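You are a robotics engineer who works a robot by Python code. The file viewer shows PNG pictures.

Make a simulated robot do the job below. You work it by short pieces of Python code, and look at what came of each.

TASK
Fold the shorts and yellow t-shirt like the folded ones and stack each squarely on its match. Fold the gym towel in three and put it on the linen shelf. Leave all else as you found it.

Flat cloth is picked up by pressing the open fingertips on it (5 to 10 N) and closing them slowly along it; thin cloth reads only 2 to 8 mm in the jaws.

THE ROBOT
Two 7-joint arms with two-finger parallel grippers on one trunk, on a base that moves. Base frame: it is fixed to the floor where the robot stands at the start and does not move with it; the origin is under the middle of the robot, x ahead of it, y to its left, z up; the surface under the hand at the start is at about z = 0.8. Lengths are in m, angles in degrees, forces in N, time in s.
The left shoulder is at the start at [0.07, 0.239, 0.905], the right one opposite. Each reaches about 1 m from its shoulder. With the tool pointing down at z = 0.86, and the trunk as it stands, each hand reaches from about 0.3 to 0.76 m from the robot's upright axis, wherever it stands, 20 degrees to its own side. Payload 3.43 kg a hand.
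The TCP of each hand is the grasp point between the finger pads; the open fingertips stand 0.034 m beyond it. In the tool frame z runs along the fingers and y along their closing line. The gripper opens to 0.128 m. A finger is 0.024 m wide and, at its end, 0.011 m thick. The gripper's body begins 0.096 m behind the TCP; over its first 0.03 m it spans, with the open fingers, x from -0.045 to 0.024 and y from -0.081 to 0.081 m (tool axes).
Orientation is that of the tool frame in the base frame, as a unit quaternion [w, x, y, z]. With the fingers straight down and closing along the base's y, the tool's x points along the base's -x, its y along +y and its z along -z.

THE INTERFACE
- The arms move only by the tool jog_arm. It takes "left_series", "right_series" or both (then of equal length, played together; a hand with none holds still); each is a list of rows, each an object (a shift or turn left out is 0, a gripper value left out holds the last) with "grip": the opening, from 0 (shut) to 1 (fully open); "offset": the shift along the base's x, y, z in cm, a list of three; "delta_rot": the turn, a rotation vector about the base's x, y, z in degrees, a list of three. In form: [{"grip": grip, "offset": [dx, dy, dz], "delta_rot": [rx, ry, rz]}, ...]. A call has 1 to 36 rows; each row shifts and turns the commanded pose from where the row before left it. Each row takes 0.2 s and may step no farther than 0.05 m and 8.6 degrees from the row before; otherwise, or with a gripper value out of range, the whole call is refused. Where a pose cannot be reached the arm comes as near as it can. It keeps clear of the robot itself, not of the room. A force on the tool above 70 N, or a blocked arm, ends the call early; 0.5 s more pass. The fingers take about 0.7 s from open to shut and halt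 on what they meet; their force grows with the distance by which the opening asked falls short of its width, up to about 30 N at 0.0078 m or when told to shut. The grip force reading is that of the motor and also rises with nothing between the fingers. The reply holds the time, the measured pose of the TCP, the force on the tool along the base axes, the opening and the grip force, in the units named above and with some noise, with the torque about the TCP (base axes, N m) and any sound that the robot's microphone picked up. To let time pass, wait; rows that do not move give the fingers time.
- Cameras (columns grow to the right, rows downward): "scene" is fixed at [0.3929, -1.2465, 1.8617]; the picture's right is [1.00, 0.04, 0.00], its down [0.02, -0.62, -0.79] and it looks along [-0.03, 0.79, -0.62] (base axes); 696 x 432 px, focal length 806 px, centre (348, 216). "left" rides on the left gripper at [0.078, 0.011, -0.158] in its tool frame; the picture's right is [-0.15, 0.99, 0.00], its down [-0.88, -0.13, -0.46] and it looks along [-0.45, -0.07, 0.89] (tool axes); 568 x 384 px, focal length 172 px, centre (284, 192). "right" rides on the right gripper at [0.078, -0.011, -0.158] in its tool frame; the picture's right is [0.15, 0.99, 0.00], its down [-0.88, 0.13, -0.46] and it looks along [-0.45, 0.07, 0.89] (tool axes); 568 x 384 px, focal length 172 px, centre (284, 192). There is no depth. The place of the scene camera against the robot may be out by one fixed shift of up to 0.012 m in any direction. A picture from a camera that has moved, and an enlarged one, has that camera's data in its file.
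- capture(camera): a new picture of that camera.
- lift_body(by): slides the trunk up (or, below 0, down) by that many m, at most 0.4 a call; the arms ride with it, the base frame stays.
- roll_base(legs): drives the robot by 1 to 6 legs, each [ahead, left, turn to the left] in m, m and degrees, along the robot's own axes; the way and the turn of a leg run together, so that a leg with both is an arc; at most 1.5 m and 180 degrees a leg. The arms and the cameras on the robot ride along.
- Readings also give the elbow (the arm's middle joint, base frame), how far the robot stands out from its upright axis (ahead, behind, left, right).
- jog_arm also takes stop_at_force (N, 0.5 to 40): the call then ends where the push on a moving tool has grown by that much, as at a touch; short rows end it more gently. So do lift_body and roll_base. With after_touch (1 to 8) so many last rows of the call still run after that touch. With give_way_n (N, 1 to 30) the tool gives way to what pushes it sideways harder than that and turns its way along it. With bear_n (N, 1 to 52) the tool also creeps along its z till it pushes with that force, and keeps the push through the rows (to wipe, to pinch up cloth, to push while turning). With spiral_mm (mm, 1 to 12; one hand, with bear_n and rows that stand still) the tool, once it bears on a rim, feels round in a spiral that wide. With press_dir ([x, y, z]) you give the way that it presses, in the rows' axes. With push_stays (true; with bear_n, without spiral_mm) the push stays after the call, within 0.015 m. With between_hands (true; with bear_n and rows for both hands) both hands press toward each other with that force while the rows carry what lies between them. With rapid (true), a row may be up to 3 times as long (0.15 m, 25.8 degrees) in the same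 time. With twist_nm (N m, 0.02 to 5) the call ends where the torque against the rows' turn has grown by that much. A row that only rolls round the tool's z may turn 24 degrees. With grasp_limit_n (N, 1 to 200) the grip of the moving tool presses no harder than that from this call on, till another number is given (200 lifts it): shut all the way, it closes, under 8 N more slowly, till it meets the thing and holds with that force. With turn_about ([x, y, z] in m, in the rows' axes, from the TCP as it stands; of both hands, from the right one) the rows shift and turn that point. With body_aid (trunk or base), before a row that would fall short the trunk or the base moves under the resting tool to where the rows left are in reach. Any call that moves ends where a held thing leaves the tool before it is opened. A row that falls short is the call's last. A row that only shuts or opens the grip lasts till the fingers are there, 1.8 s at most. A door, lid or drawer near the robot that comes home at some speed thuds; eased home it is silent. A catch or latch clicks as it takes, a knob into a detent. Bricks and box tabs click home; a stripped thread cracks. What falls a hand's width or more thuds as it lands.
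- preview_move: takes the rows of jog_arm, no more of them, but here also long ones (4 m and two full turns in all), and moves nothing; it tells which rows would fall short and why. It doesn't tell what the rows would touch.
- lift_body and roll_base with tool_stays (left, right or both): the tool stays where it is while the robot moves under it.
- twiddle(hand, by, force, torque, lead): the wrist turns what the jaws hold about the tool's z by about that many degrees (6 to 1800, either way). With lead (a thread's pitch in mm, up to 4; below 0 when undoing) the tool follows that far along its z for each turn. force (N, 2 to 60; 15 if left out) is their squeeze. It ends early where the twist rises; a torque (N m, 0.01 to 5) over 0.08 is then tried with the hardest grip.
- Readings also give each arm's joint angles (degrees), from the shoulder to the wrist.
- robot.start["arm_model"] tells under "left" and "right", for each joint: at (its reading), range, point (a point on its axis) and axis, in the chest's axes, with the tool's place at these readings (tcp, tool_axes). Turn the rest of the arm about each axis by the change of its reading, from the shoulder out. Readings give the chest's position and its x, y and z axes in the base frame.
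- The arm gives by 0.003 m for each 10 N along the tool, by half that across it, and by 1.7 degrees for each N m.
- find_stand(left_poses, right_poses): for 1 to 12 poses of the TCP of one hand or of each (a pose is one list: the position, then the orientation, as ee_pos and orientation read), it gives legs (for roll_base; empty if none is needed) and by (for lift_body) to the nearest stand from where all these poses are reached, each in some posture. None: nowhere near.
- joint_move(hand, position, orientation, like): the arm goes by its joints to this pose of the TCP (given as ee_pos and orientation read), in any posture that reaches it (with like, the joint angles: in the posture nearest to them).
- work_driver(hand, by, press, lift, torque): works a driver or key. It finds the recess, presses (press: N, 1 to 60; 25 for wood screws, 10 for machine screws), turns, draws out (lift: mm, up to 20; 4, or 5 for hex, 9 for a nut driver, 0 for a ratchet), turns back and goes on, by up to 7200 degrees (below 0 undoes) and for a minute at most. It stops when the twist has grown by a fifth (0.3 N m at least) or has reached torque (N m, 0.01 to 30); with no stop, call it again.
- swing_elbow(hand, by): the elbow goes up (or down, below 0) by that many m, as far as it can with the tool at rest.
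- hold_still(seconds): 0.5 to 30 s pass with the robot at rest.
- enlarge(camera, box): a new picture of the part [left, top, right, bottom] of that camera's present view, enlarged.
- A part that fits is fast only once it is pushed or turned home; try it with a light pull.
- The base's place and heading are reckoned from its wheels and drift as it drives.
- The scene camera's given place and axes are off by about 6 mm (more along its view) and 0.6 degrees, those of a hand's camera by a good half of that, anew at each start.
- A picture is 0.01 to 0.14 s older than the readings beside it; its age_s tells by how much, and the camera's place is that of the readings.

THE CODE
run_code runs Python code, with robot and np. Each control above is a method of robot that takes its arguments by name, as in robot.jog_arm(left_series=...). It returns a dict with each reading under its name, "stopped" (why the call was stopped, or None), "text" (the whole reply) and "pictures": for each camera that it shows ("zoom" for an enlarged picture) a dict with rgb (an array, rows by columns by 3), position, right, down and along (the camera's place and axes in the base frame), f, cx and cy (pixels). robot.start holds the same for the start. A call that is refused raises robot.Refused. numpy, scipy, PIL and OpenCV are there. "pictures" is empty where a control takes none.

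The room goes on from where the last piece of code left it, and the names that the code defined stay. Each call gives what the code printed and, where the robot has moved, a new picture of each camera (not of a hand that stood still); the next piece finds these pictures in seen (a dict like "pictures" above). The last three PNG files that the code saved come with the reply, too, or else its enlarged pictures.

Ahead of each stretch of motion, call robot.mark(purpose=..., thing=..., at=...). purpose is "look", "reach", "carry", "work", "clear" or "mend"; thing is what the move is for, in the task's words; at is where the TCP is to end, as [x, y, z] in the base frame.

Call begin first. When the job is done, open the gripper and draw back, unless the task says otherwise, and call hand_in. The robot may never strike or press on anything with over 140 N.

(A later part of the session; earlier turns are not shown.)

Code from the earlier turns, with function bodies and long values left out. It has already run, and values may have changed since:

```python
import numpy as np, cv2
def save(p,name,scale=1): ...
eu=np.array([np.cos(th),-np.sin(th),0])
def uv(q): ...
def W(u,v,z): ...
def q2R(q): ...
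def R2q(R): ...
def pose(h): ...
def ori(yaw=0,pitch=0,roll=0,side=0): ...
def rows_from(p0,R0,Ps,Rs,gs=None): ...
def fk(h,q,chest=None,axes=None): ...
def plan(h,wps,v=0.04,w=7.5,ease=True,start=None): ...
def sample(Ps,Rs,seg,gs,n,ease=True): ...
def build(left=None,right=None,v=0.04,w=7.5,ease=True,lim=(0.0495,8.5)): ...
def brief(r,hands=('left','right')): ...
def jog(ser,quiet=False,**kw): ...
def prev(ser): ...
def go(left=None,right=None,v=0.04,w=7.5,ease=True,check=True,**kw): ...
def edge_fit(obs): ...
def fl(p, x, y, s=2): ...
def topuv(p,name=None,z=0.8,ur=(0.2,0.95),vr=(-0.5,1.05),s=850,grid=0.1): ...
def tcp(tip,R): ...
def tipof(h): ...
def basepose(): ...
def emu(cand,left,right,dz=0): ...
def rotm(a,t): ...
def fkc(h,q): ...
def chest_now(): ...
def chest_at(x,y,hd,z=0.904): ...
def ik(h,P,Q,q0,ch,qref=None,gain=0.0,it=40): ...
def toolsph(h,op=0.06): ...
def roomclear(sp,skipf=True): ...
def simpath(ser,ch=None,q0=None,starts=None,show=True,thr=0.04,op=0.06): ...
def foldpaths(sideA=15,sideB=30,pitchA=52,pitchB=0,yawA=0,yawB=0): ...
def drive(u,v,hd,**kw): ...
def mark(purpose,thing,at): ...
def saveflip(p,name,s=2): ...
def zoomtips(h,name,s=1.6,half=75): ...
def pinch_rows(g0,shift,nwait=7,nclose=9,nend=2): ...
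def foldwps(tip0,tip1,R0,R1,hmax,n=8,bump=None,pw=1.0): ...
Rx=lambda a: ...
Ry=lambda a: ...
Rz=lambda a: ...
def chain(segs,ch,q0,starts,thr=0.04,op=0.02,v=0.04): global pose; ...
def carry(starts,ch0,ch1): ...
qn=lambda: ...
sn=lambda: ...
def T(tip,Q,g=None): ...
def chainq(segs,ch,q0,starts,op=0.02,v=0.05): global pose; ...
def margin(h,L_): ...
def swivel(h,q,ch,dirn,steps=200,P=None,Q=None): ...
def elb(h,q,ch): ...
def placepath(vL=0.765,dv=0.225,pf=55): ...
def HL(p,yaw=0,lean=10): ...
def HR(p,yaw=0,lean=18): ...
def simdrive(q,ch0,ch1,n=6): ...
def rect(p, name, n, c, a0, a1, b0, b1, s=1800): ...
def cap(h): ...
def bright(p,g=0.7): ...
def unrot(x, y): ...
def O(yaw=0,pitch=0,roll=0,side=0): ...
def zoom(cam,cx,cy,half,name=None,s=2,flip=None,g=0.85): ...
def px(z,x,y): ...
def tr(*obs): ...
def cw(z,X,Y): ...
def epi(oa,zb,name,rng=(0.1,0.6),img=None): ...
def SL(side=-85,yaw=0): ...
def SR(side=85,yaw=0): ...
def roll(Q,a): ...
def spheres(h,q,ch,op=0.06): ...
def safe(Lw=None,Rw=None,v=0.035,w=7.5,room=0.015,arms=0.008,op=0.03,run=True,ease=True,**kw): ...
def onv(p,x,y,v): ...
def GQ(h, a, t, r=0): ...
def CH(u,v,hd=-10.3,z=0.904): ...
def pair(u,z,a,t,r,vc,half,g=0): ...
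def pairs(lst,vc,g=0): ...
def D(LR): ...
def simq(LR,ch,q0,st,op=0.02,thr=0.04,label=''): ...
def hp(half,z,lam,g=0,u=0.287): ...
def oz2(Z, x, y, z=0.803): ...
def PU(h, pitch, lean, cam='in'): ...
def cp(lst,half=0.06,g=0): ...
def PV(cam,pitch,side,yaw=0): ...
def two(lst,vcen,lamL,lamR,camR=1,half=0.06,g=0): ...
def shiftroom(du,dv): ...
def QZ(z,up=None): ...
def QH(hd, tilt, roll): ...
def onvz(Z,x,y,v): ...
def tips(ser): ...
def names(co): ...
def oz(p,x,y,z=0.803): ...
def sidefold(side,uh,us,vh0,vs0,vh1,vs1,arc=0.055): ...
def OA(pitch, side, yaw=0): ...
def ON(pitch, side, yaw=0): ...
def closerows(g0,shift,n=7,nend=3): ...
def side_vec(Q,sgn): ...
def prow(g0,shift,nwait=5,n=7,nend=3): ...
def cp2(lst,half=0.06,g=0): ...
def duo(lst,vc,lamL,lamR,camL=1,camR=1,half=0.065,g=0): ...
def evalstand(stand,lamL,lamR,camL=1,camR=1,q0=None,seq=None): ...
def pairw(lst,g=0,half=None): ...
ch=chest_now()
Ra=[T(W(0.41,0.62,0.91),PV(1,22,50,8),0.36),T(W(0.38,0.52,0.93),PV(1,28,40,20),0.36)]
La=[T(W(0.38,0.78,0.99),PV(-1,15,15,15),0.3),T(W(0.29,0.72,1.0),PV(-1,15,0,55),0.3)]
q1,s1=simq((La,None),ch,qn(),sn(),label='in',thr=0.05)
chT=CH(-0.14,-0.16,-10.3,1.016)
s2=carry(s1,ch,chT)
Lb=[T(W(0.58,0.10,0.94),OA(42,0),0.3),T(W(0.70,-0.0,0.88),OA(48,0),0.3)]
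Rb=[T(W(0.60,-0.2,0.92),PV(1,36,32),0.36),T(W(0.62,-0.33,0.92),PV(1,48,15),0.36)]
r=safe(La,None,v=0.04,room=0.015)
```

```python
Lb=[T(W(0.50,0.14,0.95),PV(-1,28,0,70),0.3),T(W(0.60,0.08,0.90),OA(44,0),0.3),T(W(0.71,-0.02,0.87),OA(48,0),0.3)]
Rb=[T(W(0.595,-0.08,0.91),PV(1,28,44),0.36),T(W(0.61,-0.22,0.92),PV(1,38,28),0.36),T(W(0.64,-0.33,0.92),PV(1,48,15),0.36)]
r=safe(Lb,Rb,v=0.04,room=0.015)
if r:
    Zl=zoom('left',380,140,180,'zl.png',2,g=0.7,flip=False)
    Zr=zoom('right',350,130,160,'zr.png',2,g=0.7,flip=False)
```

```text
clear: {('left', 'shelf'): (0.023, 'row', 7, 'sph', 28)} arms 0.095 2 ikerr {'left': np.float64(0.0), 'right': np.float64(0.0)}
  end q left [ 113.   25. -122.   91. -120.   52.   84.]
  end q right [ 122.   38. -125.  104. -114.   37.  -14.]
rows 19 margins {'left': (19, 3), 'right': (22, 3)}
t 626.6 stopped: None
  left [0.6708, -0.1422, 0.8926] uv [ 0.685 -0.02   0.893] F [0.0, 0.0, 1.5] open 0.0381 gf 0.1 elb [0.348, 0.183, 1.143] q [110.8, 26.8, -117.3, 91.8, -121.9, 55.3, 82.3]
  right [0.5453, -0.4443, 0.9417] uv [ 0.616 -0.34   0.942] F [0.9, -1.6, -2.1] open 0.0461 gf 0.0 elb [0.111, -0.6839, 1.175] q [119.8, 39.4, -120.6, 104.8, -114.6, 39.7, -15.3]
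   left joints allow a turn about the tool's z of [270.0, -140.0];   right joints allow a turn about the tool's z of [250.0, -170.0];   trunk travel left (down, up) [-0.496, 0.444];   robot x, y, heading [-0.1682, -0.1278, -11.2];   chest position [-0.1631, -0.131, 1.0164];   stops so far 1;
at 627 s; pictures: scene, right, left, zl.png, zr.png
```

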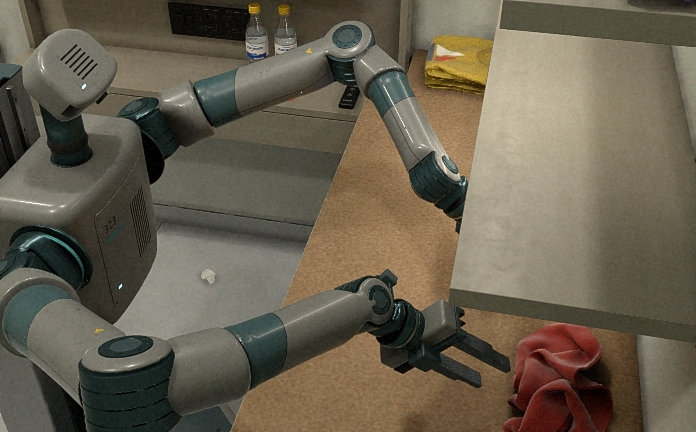

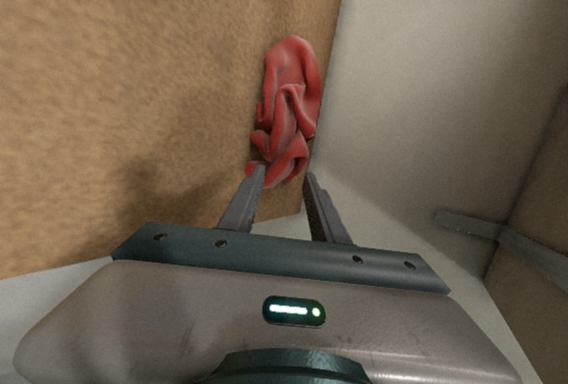

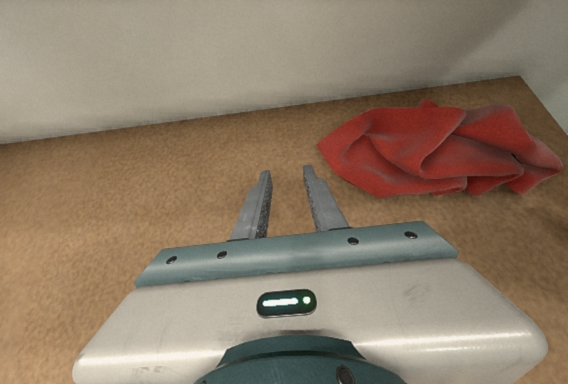

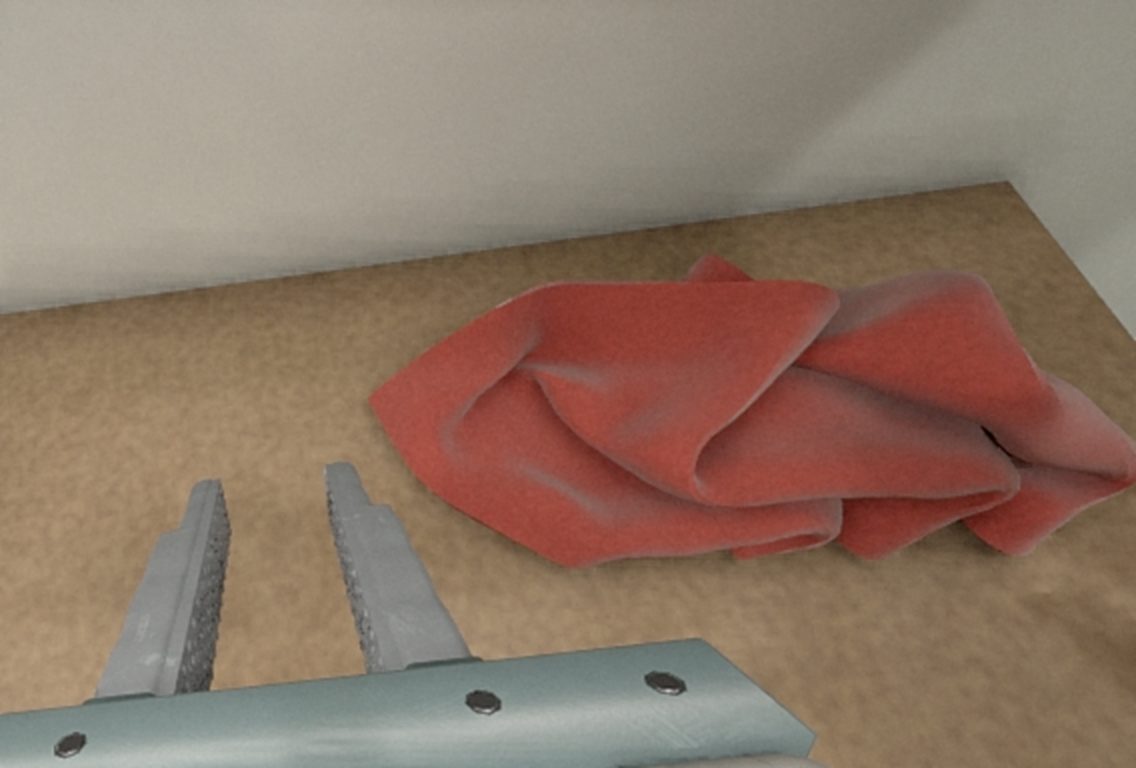

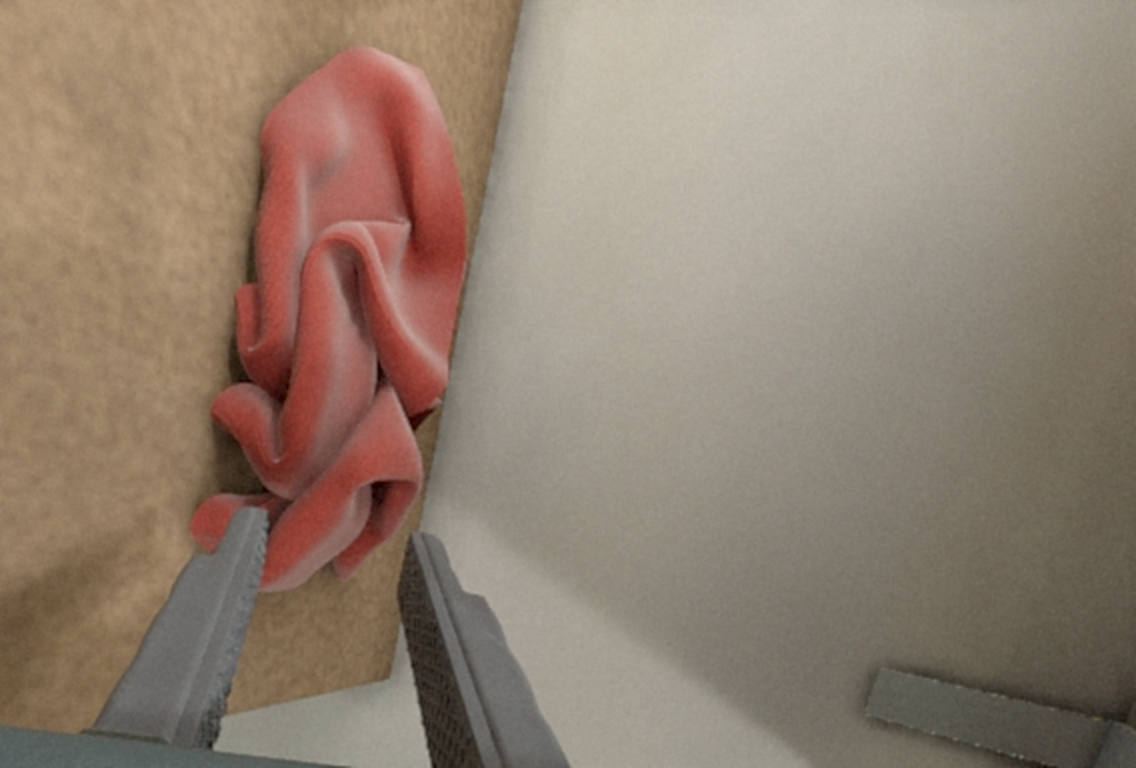

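```python
Zl=zoom('left',370,150,65,'zl.png',2,g=0.65,flip=False)
Zl2=zoom('left',505,150,63,'zl2.png',2,g=0.65,flip=False)
Zr=zoom('right',285,145,65,'zr.png',2,g=0.65,flip=False)
```

```text
at 627 s; pictures: zl.png, zl2.png, zr.png
```

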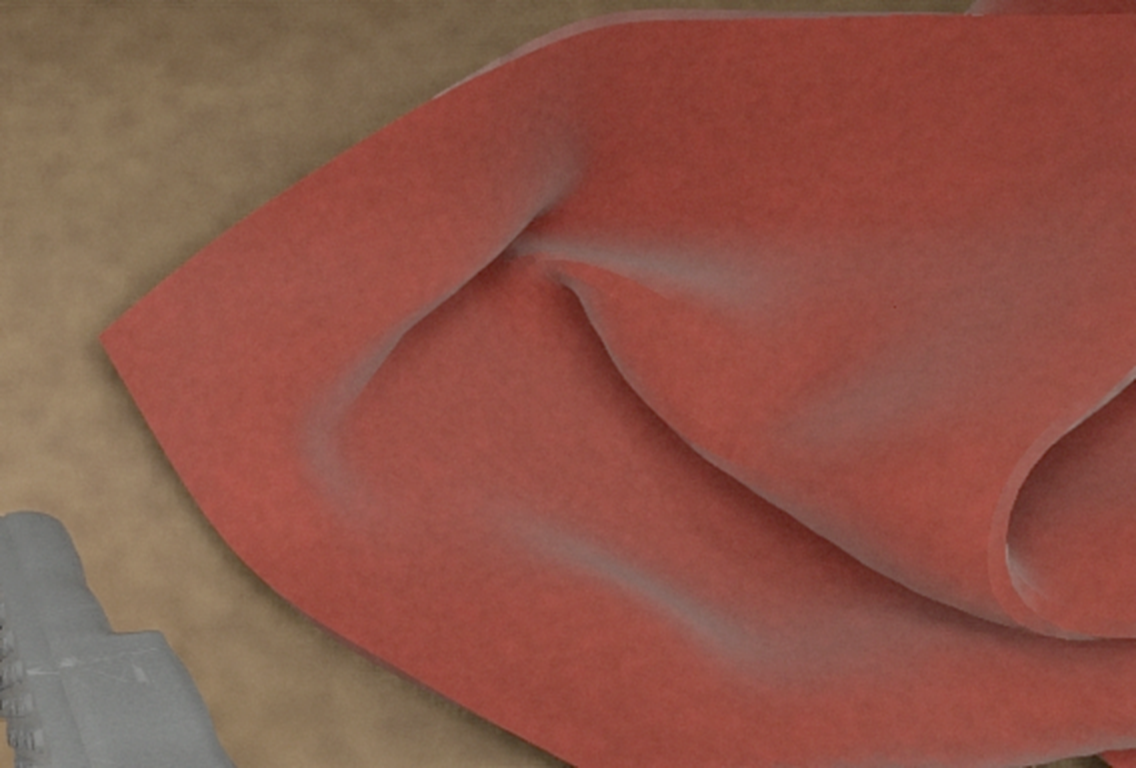

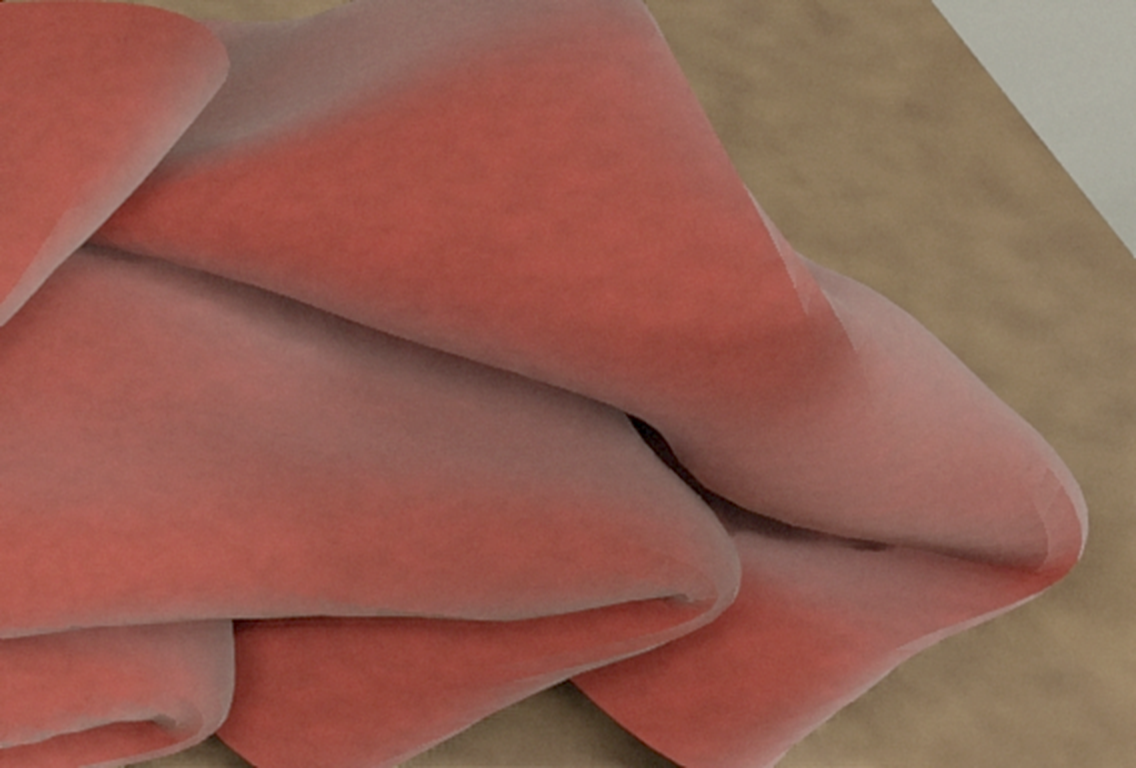

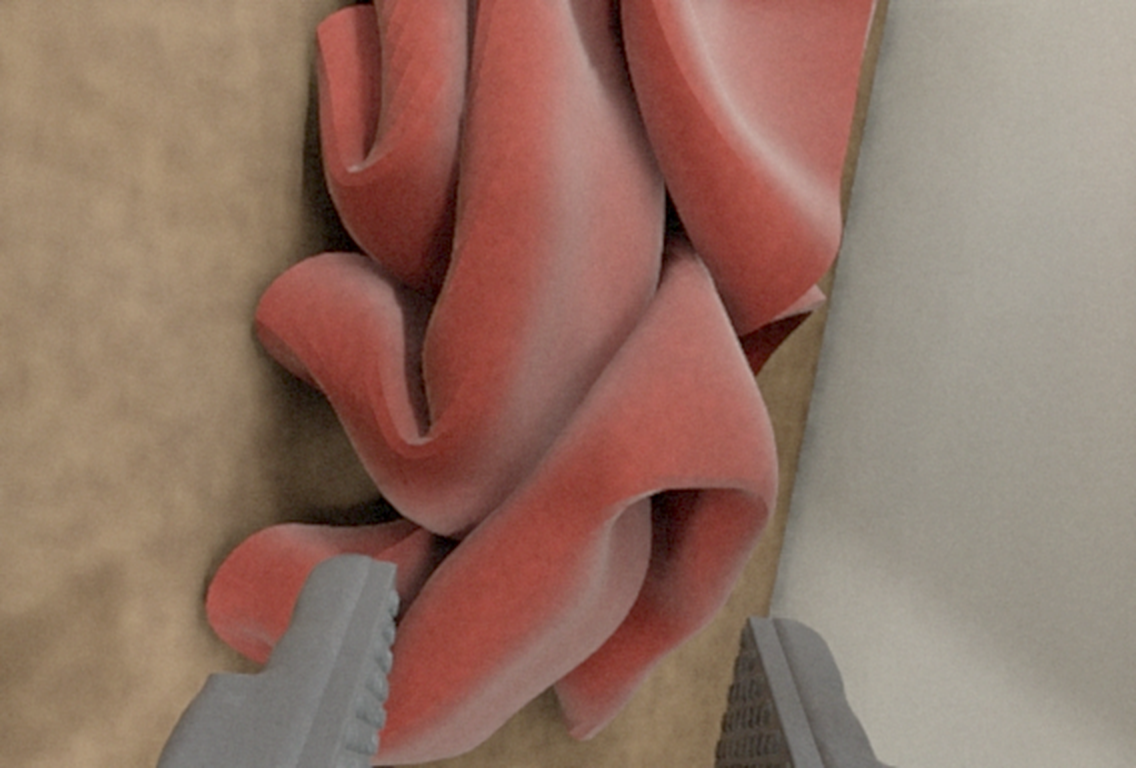

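```python
c0=oz2(Zl,100,337,0.804);print(c0,oz2(Zl,430,100,0.806),oz2(Zl,240,565,0.806),oz2(Zl,570,765,0.806))
Qt=OA(42,-6,-8)
Lb=[T(W(c0[0]+0.002,c0[1]-0.013,0.85),Qt,0.31),T(W(c0[0]+0.004,c0[1]-0.013,0.818),Qt,0.31)]
Rb=[T(W(0.58,-0.33,0.93),PV(1,42,25),0.36),T(W(0.50,-0.33,0.95),PV(1,35,35),0.36)]
mark('reach','gym towel',Lb[-1][0])
r=safe(Lb,None,v=0.025,room=0.005)
if r: Zl=zoom('left',300,165,70,'zl.png',2,g=0.7,flip=False)
```

```text
[ 0.796 -0.077  0.804] [ 0.84  -0.151  0.806] [ 0.742 -0.093  0.806] [ 0.696 -0.14   0.806]
clear: {('left', 'shelf'): (0.032, 'row', 2, 'sph', 27)} arms 0.178 3 ikerr {'left': np.float64(0.0)}
  end q left [  99.   15. -111.   58.  -96.   42.   43.]
rows 7 margins {'left': (30, 3)}
t 628.5 stopped: None
  left [0.7513, -0.2211, 0.8438] uv [ 0.779 -0.083  0.844] F [0.3, 0.0, 1.0] open 0.0381 gf 0.0 elb [0.373, 0.093, 1.075] q [99.5, 15.4, -110.9, 58.9, -96.9, 42.3, 43.5]
   left joints allow a turn about the tool's z of [210.0, -130.0];   trunk travel left (down, up) [-0.496, 0.444];   robot x, y, heading [-0.1682, -0.1278, -11.2];   chest position [-0.1627, -0.1313, 1.0162];   stops so far 1;
at 629 s; pictures: scene, left, zl.png
```

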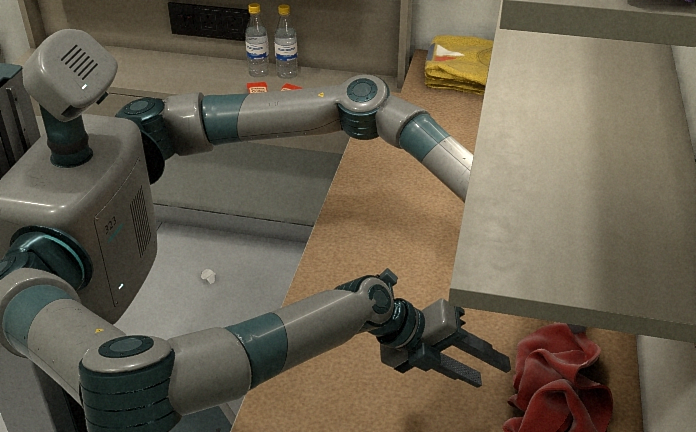

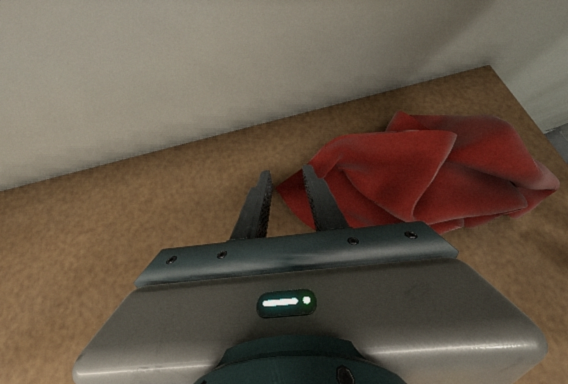

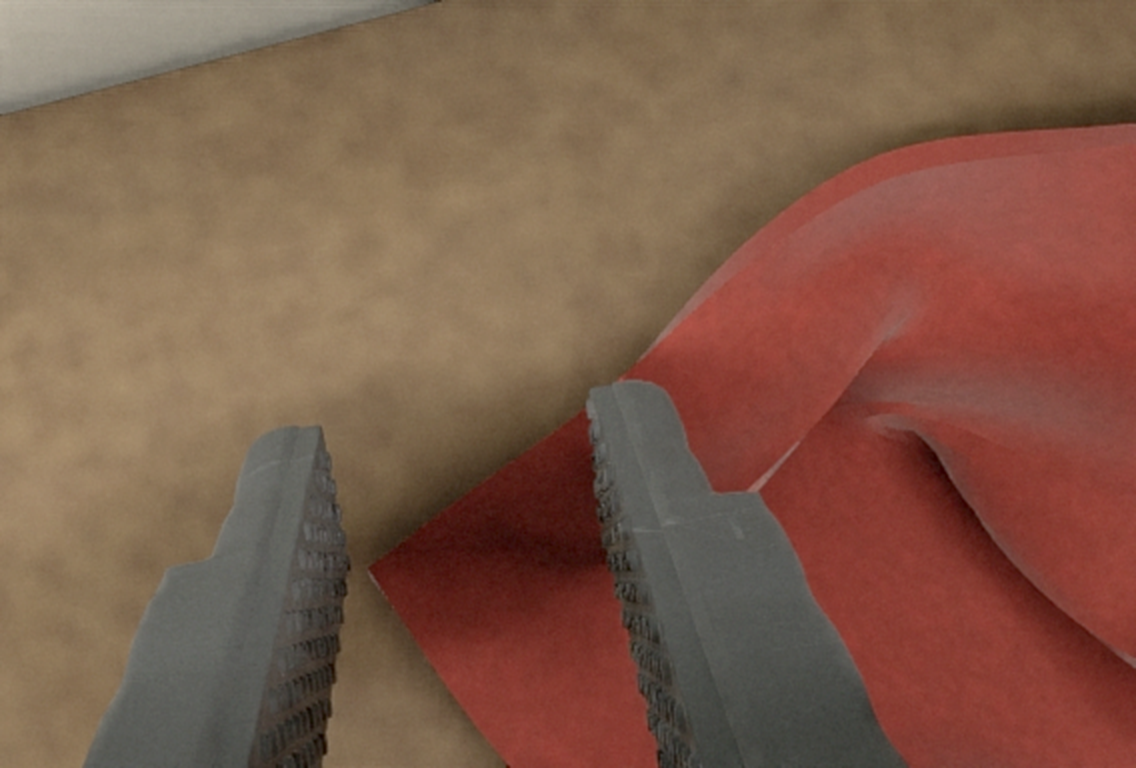

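```python
c1=oz2(Zl,370,570,0.805);print(c1,uv(tipof('left')))
du=float(np.clip(c1[0]+0.004-uv(tipof('left'))[0],-0.015,0.01));print(du)
mark('work','gym towel',W(0.76,-0.07,0.87))
rows=prow(0.31,side_vec(Qt,-1)*0.016,5,8,3)
rows[0]={'offset':list(du*100*eu)}
r=jog({'left_series':rows},bear_n=7,press_dir=[0,0,-1])
t=uv(tipof('left'));print(t)
r=safe([T(W(t[0]-0.01,t[1]+0.015,0.835),OA(44,-6,-8),0),T(W(t[0]-0.04,t[1]+0.04,0.86),OA(46,-6,-8),0)],None,v=0.025,room=-0.01)
Zl=zoom('left',330,165,110,'zl.png',2,g=0.7,flip=False)
```

```text
[ 0.796 -0.076  0.805] [ 0.801 -0.09   0.819]
-0.0005562282097341109
t 632.3 stopped: None
  left [0.745, -0.2343, 0.8354] uv [ 0.775 -0.097  0.835] F [1.3, 3.1, 6.1] open 0.0042 gf 18.2 elb [0.374, 0.085, 1.071] q [99.1, 14.3, -111.5, 59.6, -99.3, 41.7, 47.0]
   left joints allow a turn about the tool's z of [210.0, -130.0];   trunk travel left (down, up) [-0.496, 0.444];   robot x, y, heading [-0.1682, -0.1278, -11.2];   chest position [-0.1634, -0.1309, 1.0162];   stops so far 1;
[ 0.797 -0.104  0.81 ]
clear: {} arms 0.172 0 ikerr {'left': np.float64(0.0)}
  end q left [ 105.   24. -114.   77. -108.   42.   58.]
rows 5 margins {'left': (33, 3)}
t 633.8 stopped: None
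  left [0.7103, -0.1897, 0.8801] uv [ 0.733 -0.06   0.88 ] F [0.7, -0.2, 0.4] open 0.0042 gf 18.8 elb [0.361, 0.159, 1.11] q [105.2, 24.0, -112.6, 77.3, -108.0, 42.4, 57.6]
   left joints allow a turn about the tool's z of [230.0, -120.0];   trunk travel left (down, up) [-0.497, 0.443];   robot x, y, heading [-0.1682, -0.1278, -11.2];   chest position [-0.1628, -0.1312, 1.0162];   stops so far 1;
at 634 s; pictures: scene, left, zl.png
```

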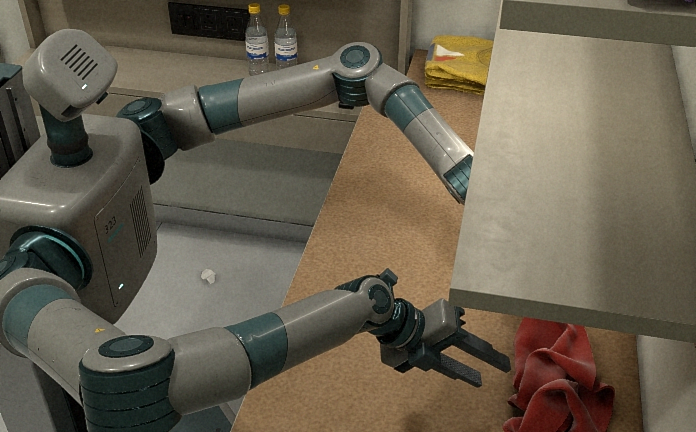

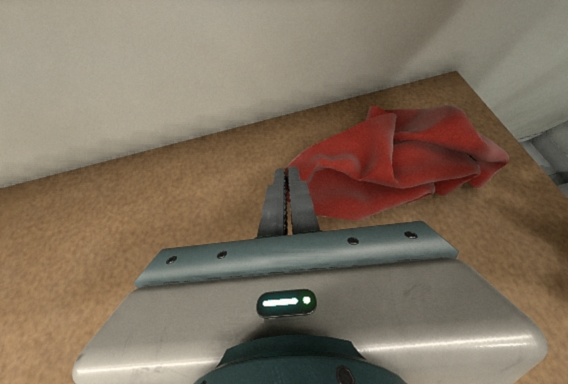

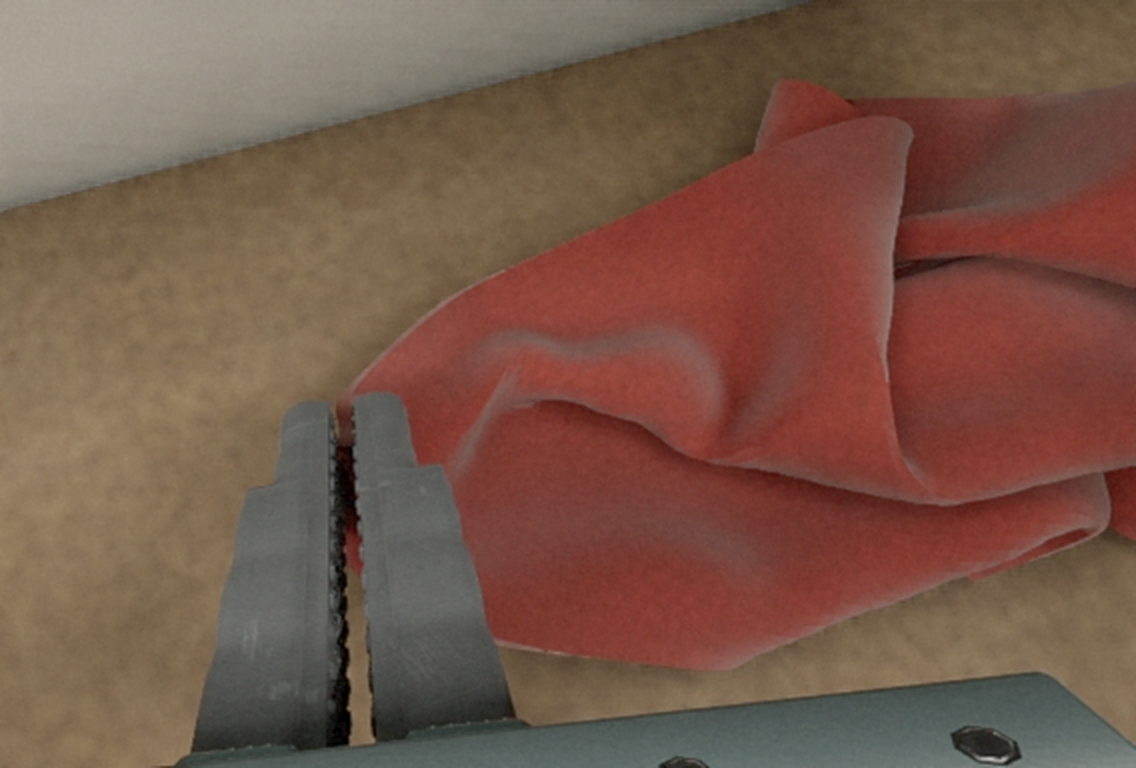

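```python
Lb=[T(W(0.62,0.04,0.88),OA(48,-6,-8),0),T(W(0.50,0.09,0.97),OA(48,-6,-8),0),T(W(0.44,0.07,1.15),OA(50,-8,-8),0),T(W(0.42,0.04,1.33),OA(55,-10,-8),0)]
Rb=[T(W(0.55,-0.33,0.94),PV(1,38,28),0.36),T(W(0.46,-0.31,0.98),PV(1,26,45),0.36),T(W(0.42,-0.27,1.03),PV(1,15,60),0.36),T(W(0.41,-0.23,1.06),PV(1,10,68),0.36)]
mark('carry','gym towel',Lb[-1][0])
r=safe(Lb,Rb,v=0.04,room=0.015)
if r:
    Zs=zoom('scene',400,170,200,'zs.png',2,g=0.75)
    Zr=zoom('right',284,130,190,'zr.png',2,g=0.75,flip=False)
```

```text
clear: {} arms 0.222 0 ikerr {'left': np.float64(0.0), 'right': np.float64(0.0)}
  end q left [154.  47. -97. 101. -74.  76.  48.]
  end q right [111.  55. -96. 111. -28.  41. -62.]
rows 19 margins {'left': (15, 4), 'right': (26, 3)}
t 638.2 stopped: None
  left [0.3966, -0.0204, 1.3495] uv [0.394 0.051 1.349] F [0.7, 0.4, -0.7] open 0.0042 gf 18.5 elb [0.143, 0.351, 1.299] q [154.1, 47.2, -96.5, 100.9, -73.9, 76.8, 48.0]
  right [0.3544, -0.3301, 1.0726] uv [ 0.408 -0.261  1.073] F [-2.3, -2.3, -3.3] open 0.0461 gf 0.1 elb [0.038, -0.754, 1.113] q [111.4, 55.2, -95.5, 110.9, -28.7, 41.7, -60.4]
   left joints allow a turn about the tool's z of [220.0, -130.0];   right joints allow a turn about the tool's z of [280.0, -130.0];   trunk travel left (down, up) [-0.497, 0.443];   robot x, y, heading [-0.1682, -0.1278, -11.2];   chest position [-0.1644, -0.1303, 1.0169];   stops so far 1;
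at 639 s; pictures: scene, right, left, zs.png, zr.png
```

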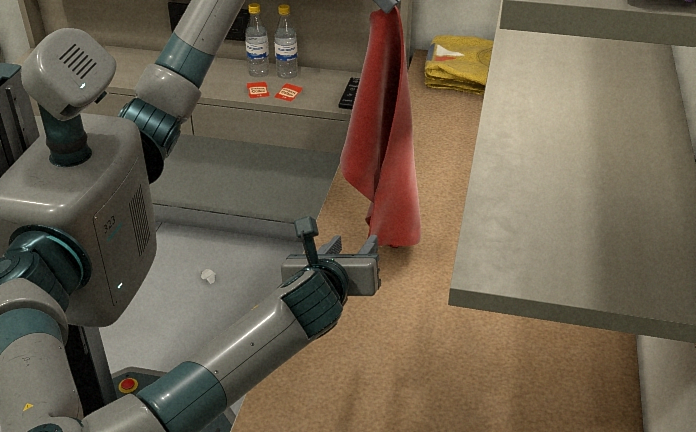

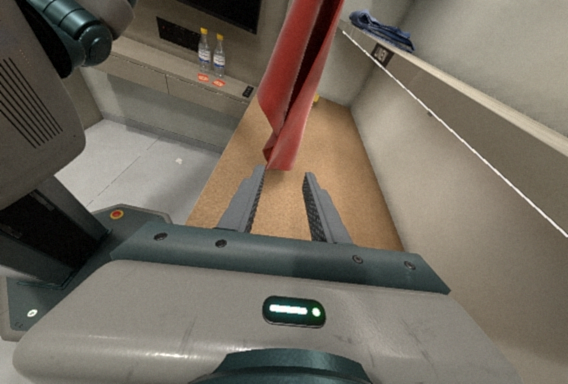

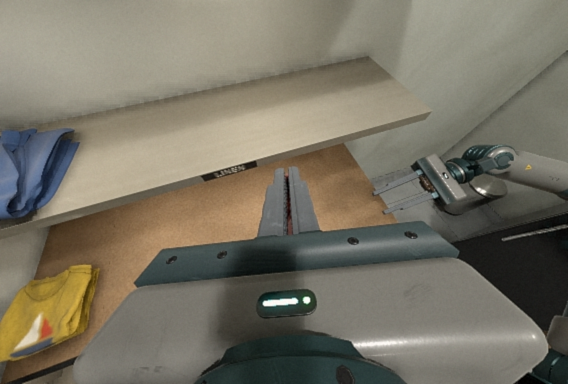

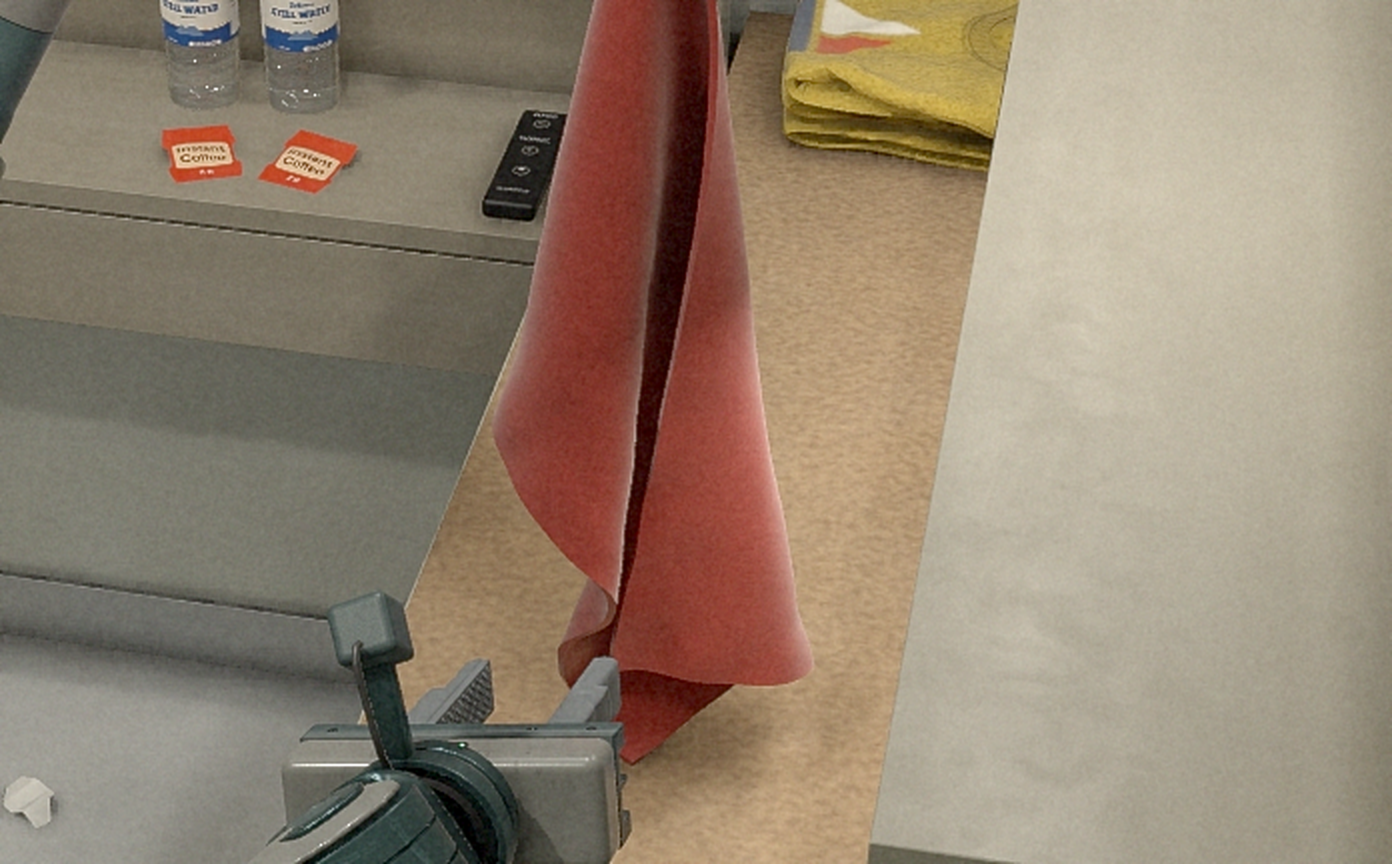

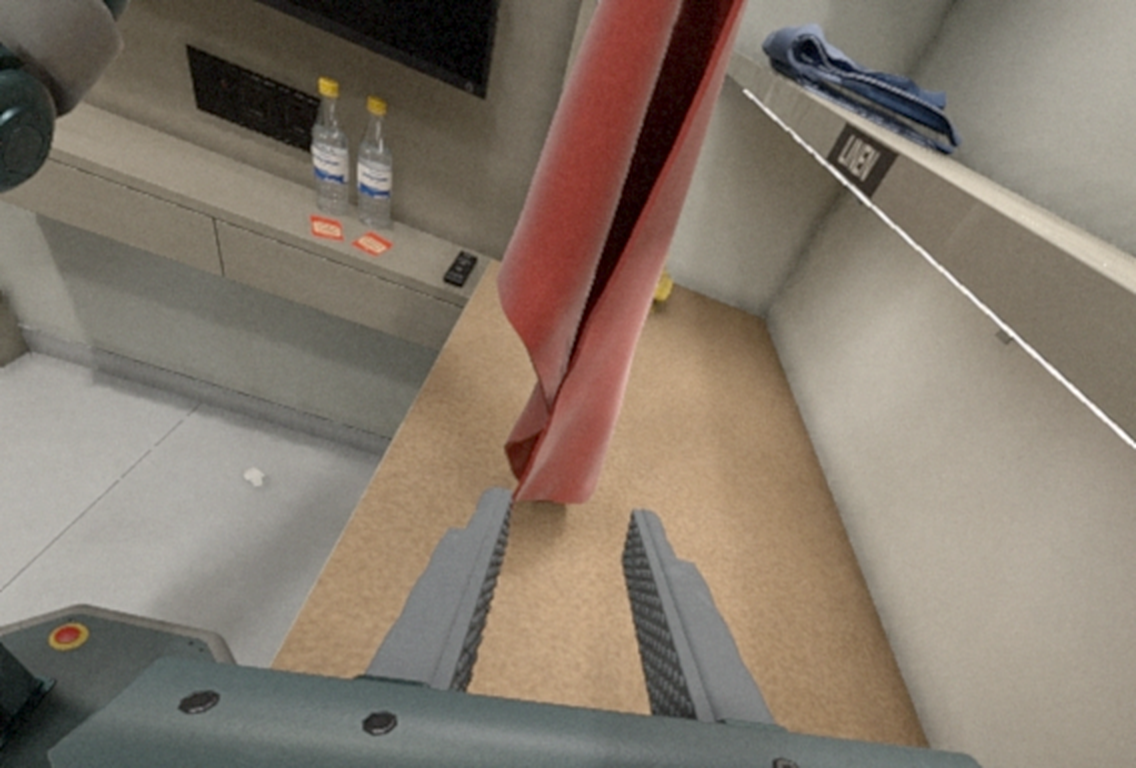

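```python
print('long corner',tr((Zs,613,672),(Zr,515,499)),'left bulge',tr((Zs,495,435),(Zr,499,285)),'bottom',np.round(onvz(Zs,632,763,0.05),3))
Lb=[T(W(0.43,0.04,1.335),PV(1,42,-12,-45),0),T(W(0.44,0.04,1.34),PV(1,35,-15,15),0)]
Rb=[T(W(0.37,-0.2,1.06),QH(65,18,0),0.36),T(W(0.32,-0.15,1.06),QH(48,15,0),0.36)]
q1,s1=simq((Lb,Rb),chest_now(),qn(),sn(),label='turn')
```

```text
long corner (array([ 0.406, -0.018,  0.889]), array([0.011, 0.011])) left bulge (array([ 0.353, -0.047,  1.066]), array([0.002, 0.002])) bottom [0.409 0.05  0.778]
turn | l n19 e0.000 mg(10, 1) j8 q[160, 31, -114, 78, -57, 87, 144] el[0.03, 0.28, 1.37] | r n19 e0.105 mg(0, 4) j12 q[157, 30, -138, 144, -2, -38, -37] el[0.19, -0.57, 1.36] arms0.28 {}
at 639 s; pictures: none, as the robot has not moved
```

```python
Lb=[T(W(0.43,0.03,1.345),PV(1,48,-14,-45),0),T(W(0.44,0.02,1.355),PV(1,42,-18,20),0)]
r=safe(Lb,None,v=0.03,room=0.015)
if r:
    Zs=zoom('scene',400,130,200,'zs.png',2,g=0.75)
    Zr=zoom('right',284,100,148,'zr.png',2,g=0.75,flip=False)
```

```text
clear: {} arms 0.329 18 ikerr {'left': np.float64(0.0)}
  end q left [ 160.   31. -110.   83.  -65.   84.  153.]
rows 20 margins {'left': (9, 1)}
t 647.6 stopped: None
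  left [0.4131, -0.0532, 1.3786] uv [0.416 0.022 1.379] F [0.3, 0.7, 0.5] open 0.0035 gf 30.0 elb [0.127, 0.255, 1.371] q [159.4, 31.1, -107.1, 83.1, -66.7, 86.5, 153.9]
   left joints allow a turn about the tool's z of [330.0, -20.0];   trunk travel left (down, up) [-0.497, 0.443];   robot x, y, heading [-0.1682, -0.1278, -11.2];   chest position [-0.1645, -0.1308, 1.0158];   stops so far 1;
at 649 s; pictures: scene, left, zs.png, zr.png
```

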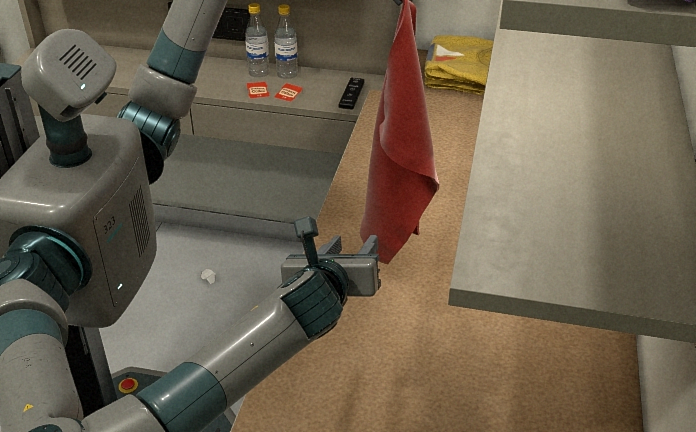

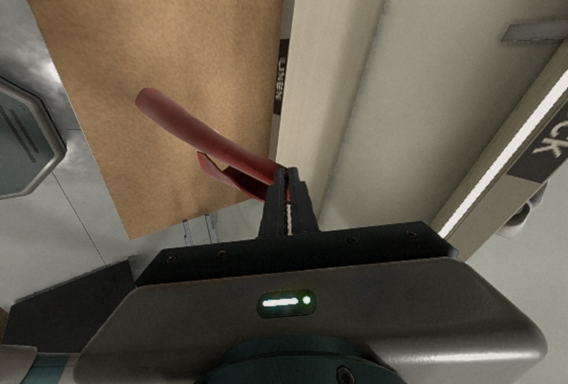

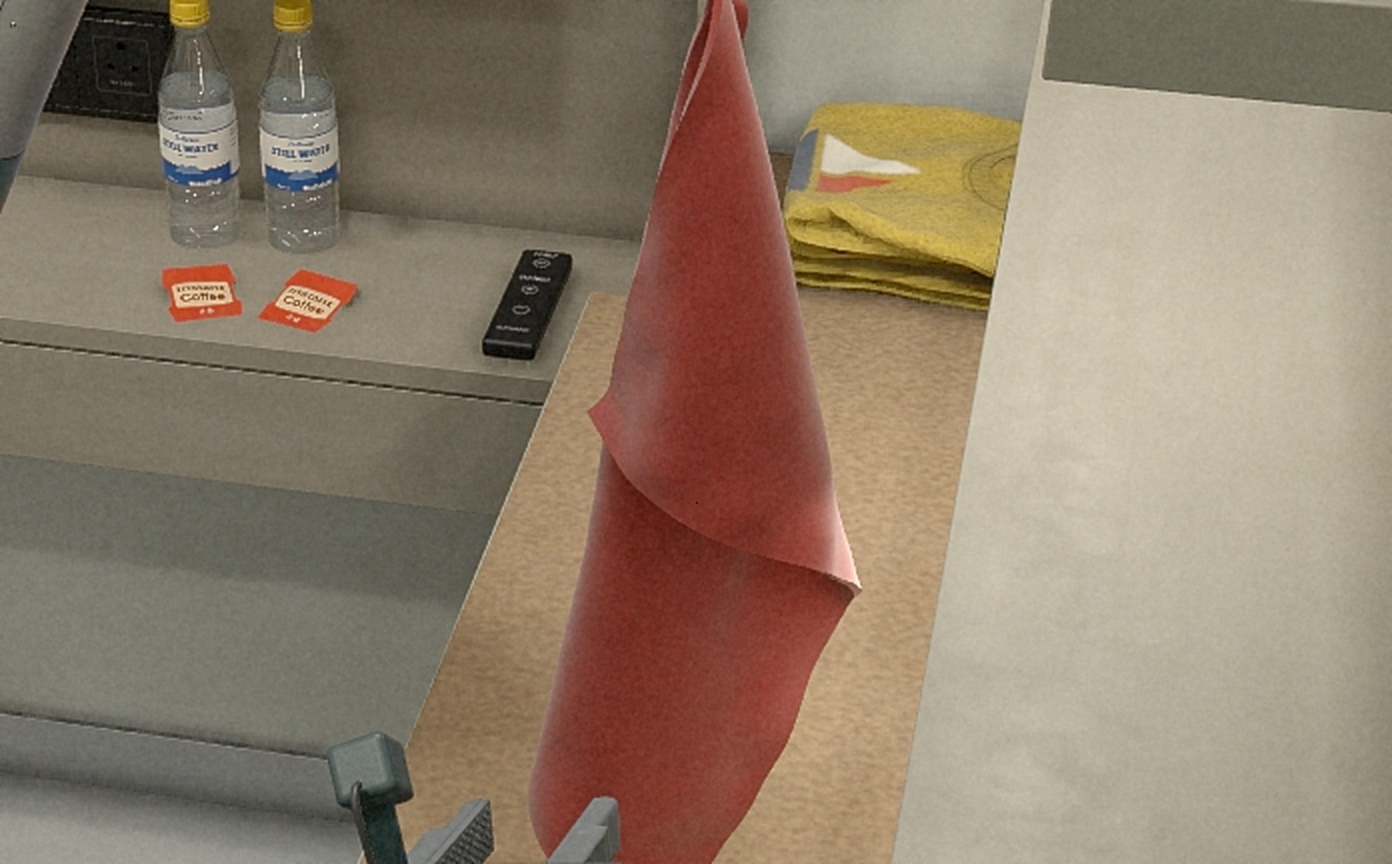

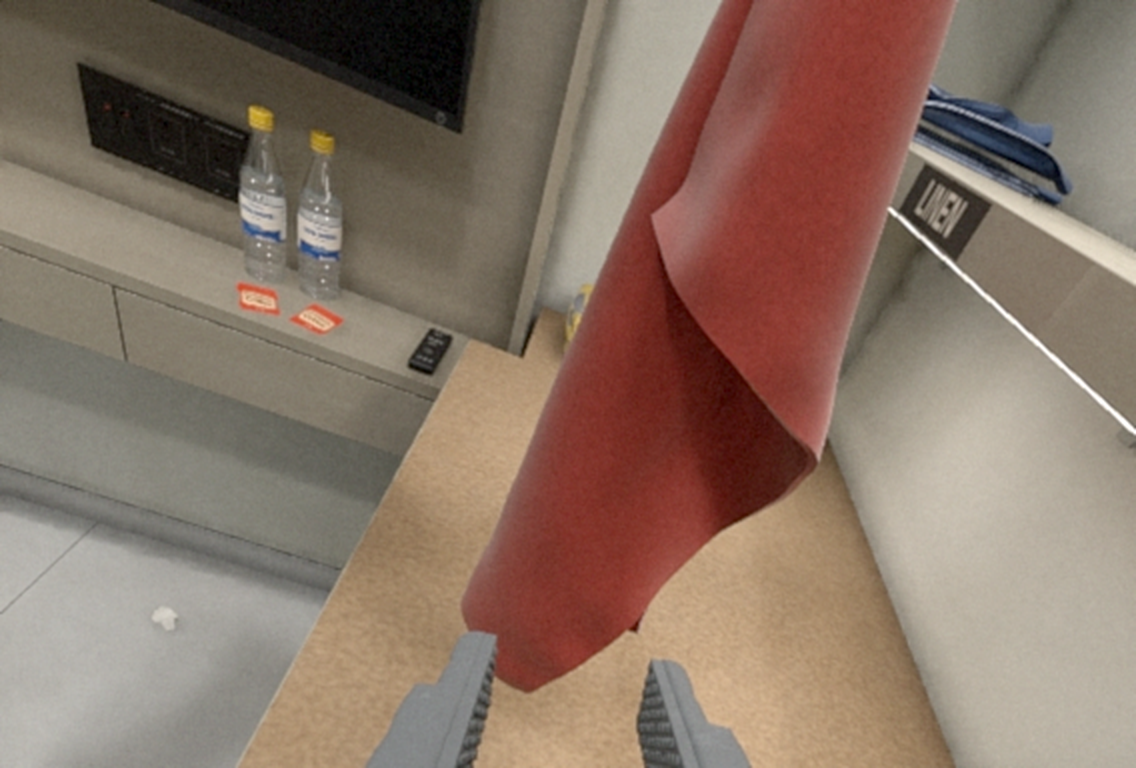

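```python
print(uv(tipof('left')),uv(tipof('right')))
print(tr((Zs,588,410),(Zr,652,216)))
```

```text
[0.44  0.019 1.354] [ 0.41 -0.23  1.06]
(array([ 0.401, -0.025,  1.148]), array([0.011, 0.011]))
at 649 s; pictures: none, as the robot has not moved
```

```python
S=cap('scene');save(S,'s.png',2)
Rr=cap('right');saveflip(bright(Rr,0.85),'r.png',2)
Ll=cap('left');saveflip(bright(Ll,0.85),'l.png',2)
print(Zs['rgb'].shape,Zr['rgb'].shape,Zs['s'],Zr['s'])
```

```text
(432, 696, 3) (384, 568, 3) 2 2
at 653 s; pictures: s.png, r.png, l.png
```

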